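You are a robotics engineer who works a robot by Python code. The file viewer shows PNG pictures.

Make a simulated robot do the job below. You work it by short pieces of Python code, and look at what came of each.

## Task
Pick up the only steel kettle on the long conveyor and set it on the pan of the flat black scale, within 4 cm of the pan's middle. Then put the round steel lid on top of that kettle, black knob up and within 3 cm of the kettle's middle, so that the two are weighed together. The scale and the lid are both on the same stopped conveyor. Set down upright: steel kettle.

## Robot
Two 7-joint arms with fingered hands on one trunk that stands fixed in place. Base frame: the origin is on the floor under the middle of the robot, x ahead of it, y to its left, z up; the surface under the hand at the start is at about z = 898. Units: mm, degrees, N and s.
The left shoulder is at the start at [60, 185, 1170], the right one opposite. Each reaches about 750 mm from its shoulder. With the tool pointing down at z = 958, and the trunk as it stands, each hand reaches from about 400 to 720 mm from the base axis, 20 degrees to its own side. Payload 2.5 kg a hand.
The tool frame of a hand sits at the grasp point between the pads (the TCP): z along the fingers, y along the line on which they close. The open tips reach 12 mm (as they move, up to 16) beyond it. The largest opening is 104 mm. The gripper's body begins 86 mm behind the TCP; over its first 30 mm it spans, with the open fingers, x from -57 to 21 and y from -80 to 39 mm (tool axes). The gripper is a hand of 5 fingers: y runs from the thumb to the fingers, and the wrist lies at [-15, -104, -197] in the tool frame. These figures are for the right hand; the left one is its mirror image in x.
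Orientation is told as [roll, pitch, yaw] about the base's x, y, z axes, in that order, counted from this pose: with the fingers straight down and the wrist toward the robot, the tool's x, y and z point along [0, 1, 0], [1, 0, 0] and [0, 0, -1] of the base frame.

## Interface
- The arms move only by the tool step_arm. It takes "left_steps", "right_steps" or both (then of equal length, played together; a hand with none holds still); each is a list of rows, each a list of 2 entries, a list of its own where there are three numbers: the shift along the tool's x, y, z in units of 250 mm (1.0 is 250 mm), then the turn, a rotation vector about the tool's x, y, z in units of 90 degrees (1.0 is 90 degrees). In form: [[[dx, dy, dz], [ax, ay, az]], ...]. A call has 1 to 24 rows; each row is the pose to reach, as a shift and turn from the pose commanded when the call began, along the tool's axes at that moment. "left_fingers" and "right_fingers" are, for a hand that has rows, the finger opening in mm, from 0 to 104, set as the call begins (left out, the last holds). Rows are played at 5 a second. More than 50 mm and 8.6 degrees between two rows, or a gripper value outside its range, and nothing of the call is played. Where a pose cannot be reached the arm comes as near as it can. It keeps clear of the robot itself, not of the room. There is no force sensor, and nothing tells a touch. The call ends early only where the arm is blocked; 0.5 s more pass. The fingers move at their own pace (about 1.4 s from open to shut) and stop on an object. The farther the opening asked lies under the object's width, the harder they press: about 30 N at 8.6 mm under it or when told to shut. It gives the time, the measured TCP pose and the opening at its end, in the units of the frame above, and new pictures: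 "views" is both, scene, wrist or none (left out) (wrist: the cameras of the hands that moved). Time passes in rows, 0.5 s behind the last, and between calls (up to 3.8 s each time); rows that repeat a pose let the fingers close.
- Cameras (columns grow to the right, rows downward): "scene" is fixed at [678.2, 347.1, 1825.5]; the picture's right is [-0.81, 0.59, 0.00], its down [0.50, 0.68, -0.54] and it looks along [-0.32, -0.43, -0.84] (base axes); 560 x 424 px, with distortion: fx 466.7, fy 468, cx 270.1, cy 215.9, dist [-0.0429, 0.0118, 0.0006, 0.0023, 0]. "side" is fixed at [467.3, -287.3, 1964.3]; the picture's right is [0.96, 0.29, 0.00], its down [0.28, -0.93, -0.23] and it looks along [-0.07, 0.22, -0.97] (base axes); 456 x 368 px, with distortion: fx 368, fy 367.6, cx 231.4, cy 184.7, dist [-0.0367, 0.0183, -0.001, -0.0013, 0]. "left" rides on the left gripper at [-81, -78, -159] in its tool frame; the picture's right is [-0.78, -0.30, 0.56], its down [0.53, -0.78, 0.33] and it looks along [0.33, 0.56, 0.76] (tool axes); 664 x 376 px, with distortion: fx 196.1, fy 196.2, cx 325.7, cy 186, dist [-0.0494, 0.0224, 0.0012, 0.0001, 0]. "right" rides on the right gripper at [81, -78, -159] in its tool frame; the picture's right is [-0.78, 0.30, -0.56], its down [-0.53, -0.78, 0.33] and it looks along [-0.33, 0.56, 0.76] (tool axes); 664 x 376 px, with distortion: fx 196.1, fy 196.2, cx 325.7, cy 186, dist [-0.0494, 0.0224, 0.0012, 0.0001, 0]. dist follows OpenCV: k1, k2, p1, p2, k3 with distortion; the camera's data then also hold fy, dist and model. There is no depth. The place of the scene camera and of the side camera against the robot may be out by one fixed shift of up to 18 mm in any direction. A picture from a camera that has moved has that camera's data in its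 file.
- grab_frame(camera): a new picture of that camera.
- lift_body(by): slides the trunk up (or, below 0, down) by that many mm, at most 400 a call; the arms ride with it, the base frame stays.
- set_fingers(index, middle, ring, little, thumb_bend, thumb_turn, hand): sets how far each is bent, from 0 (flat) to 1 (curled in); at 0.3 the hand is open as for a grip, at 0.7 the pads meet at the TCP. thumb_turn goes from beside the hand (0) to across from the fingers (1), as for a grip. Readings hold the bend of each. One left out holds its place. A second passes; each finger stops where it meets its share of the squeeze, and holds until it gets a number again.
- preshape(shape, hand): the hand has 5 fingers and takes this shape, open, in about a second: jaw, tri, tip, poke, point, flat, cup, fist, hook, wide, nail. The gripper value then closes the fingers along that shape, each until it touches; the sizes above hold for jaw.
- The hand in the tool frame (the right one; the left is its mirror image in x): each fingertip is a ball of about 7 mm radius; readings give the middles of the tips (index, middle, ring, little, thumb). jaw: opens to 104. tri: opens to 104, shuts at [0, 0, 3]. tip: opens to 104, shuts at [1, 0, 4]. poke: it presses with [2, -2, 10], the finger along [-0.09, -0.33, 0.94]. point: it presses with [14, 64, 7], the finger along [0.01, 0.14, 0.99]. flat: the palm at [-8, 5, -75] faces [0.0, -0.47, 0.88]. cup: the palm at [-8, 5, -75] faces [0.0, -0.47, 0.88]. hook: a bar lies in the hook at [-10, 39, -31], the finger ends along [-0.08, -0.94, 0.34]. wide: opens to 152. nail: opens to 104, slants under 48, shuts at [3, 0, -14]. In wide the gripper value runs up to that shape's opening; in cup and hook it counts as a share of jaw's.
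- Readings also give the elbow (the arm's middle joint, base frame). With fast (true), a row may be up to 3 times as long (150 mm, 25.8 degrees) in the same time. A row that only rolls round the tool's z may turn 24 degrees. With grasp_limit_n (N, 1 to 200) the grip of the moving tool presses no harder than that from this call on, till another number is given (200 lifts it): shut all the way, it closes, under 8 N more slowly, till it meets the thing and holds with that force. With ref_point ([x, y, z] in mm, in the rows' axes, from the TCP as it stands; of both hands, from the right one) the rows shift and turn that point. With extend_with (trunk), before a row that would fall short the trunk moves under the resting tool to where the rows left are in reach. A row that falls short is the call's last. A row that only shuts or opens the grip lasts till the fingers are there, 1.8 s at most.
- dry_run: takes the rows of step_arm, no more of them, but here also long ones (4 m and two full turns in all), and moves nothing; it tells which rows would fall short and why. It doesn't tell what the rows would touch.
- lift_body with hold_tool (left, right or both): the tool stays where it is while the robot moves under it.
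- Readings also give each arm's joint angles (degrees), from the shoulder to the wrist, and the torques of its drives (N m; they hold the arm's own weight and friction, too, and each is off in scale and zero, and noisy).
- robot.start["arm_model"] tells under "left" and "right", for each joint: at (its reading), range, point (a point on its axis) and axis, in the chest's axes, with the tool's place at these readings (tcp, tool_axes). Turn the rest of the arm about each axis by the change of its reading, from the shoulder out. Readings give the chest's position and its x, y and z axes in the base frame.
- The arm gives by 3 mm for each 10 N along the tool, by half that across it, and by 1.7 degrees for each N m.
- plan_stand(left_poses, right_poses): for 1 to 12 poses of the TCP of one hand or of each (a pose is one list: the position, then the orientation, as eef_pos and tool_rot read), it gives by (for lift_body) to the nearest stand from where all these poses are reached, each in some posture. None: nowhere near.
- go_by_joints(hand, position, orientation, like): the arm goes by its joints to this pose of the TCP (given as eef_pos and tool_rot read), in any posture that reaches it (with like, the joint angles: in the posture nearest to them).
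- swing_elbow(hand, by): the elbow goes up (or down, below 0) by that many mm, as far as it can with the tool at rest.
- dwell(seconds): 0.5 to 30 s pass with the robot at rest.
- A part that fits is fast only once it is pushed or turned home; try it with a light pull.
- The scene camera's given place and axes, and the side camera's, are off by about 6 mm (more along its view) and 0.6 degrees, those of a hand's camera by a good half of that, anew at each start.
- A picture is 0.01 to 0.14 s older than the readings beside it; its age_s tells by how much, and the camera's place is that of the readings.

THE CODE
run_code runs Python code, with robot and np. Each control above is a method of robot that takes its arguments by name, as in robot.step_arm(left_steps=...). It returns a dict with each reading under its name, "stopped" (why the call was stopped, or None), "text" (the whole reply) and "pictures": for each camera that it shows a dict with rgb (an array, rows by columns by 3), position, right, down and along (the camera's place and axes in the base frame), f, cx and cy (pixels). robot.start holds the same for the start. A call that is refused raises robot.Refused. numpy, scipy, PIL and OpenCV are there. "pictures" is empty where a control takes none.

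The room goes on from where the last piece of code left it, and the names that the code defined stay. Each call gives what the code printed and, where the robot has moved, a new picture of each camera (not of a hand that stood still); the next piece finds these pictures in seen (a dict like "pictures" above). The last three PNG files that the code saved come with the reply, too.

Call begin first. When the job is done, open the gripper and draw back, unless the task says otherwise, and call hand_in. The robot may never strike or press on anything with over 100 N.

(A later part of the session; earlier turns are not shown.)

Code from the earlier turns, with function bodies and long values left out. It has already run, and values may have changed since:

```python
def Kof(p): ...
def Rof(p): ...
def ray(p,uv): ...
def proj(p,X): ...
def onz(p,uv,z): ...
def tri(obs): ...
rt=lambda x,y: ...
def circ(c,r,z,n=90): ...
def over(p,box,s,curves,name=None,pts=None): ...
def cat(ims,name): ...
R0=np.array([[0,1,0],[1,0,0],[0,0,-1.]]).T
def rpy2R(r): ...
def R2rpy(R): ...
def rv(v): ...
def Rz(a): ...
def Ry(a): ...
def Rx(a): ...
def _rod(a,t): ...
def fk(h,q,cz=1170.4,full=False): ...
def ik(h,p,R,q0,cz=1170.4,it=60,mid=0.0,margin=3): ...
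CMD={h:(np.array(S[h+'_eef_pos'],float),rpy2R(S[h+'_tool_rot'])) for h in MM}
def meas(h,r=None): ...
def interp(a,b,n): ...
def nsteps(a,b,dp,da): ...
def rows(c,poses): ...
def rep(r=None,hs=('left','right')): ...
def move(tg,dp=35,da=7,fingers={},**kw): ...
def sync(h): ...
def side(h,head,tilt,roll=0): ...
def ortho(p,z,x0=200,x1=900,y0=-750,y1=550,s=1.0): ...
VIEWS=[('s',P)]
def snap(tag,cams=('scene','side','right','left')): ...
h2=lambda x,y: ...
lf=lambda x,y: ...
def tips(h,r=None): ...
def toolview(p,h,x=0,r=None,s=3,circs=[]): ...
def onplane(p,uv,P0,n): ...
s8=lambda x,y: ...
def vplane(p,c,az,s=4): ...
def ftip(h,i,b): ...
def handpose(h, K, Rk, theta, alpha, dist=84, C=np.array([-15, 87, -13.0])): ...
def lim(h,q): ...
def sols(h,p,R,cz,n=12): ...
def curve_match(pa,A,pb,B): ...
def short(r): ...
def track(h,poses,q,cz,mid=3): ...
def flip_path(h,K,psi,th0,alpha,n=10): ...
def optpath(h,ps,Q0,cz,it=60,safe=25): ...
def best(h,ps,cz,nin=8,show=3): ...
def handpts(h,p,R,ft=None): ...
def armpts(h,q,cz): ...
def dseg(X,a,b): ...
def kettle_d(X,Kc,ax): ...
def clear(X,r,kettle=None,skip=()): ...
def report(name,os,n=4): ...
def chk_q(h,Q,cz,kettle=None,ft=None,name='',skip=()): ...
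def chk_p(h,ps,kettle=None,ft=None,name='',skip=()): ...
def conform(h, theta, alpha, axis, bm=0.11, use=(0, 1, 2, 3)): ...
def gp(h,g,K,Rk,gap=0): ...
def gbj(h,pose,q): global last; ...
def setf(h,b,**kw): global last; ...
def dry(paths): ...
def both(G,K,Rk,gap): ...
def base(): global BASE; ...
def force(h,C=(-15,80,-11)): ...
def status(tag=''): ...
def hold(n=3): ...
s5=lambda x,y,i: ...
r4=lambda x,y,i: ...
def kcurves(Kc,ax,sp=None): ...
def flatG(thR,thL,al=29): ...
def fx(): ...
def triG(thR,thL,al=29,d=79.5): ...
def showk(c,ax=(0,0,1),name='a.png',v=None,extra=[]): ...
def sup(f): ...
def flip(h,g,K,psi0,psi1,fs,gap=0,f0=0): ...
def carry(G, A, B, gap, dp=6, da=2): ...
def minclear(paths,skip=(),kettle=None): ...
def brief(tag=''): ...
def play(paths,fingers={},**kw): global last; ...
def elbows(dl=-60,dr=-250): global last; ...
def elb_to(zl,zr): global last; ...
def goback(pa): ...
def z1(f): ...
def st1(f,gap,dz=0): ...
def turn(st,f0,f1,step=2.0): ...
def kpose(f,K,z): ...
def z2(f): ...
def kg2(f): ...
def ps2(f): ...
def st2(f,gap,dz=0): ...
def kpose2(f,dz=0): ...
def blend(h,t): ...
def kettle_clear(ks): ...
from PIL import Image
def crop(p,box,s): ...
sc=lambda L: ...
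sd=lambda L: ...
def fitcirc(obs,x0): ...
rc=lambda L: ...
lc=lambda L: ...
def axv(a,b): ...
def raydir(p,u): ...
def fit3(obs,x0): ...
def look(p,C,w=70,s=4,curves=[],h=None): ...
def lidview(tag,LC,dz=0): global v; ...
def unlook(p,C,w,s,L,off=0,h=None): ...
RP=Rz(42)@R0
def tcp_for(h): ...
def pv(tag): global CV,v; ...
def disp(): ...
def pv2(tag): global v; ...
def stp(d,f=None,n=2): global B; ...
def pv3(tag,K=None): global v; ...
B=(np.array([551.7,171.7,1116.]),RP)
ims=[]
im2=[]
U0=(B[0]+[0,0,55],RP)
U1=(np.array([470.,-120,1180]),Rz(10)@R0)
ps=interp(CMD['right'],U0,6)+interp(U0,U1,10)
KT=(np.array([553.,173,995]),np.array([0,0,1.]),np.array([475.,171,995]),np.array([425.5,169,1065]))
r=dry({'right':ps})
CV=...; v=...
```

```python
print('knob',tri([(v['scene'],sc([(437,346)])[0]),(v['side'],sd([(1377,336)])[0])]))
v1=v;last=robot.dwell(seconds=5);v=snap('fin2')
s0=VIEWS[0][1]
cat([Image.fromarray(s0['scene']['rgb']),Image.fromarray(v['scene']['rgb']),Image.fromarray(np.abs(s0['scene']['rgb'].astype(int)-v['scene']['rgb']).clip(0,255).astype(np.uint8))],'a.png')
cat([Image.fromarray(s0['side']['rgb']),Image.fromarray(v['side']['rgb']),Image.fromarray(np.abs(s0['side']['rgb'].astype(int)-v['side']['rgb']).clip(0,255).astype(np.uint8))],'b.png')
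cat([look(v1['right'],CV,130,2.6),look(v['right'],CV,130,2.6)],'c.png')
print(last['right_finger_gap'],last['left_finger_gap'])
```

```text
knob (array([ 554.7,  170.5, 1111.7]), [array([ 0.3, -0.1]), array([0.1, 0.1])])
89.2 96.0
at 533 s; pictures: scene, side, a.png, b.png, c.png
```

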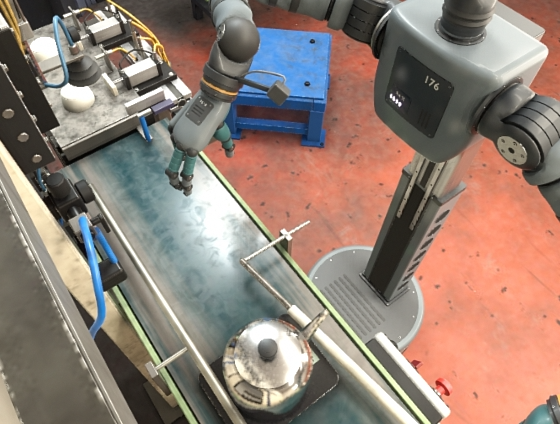

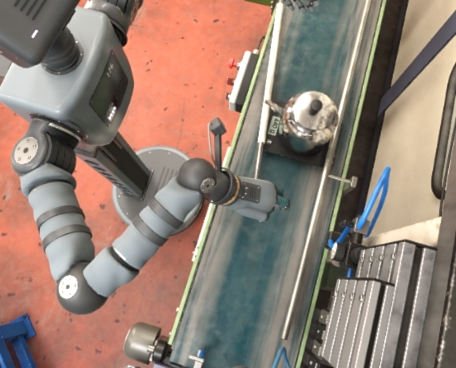

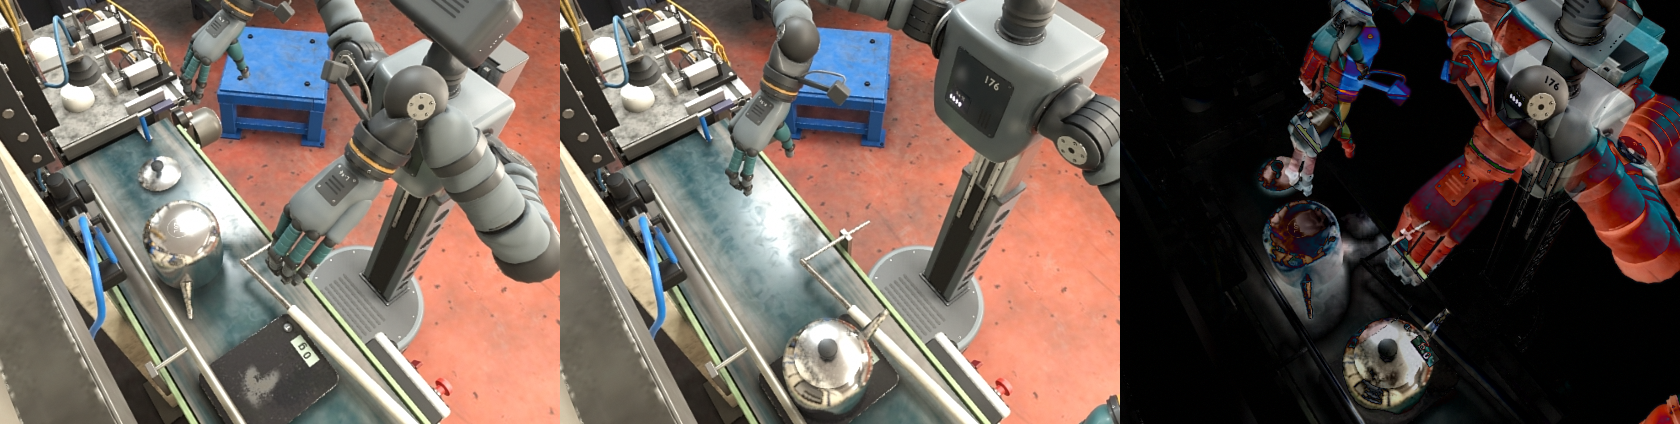

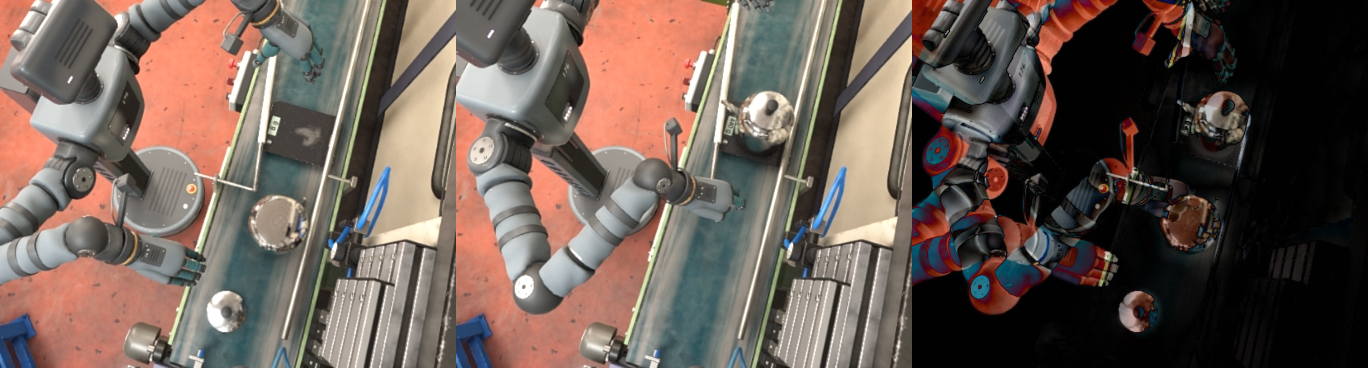

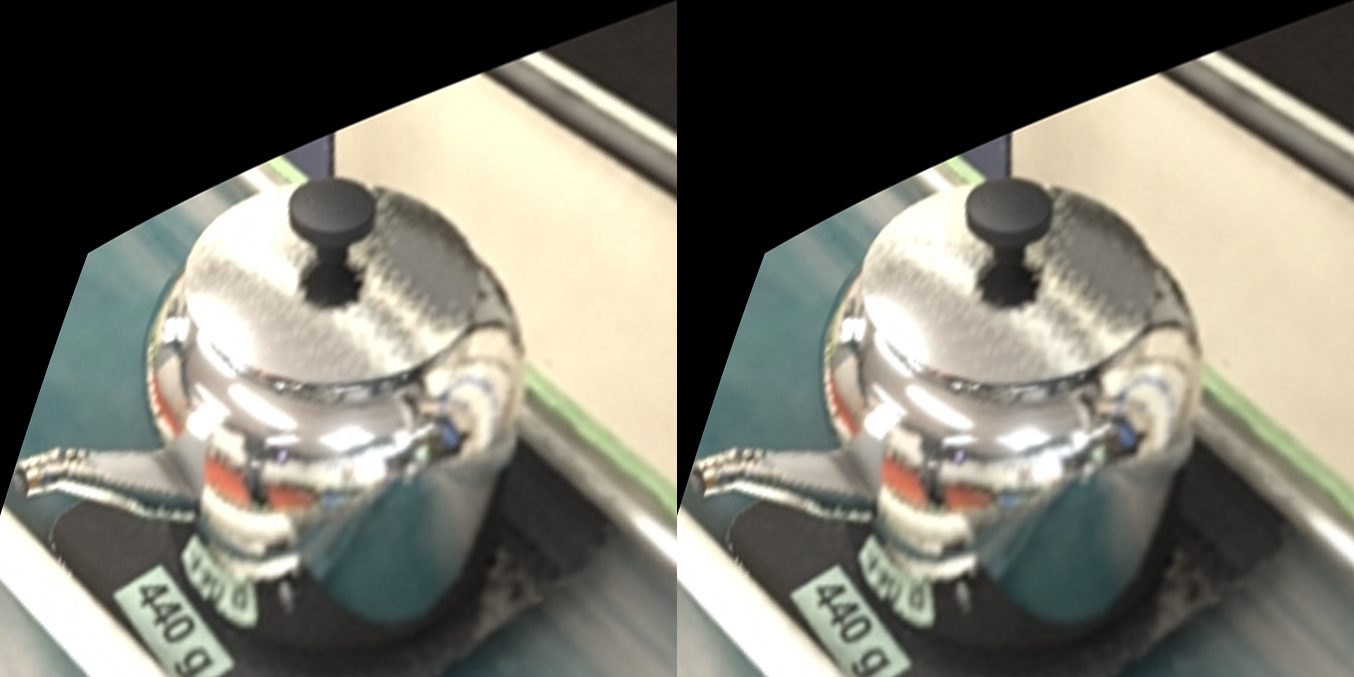

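Request:
hand_in()

```text
Handed in.
```

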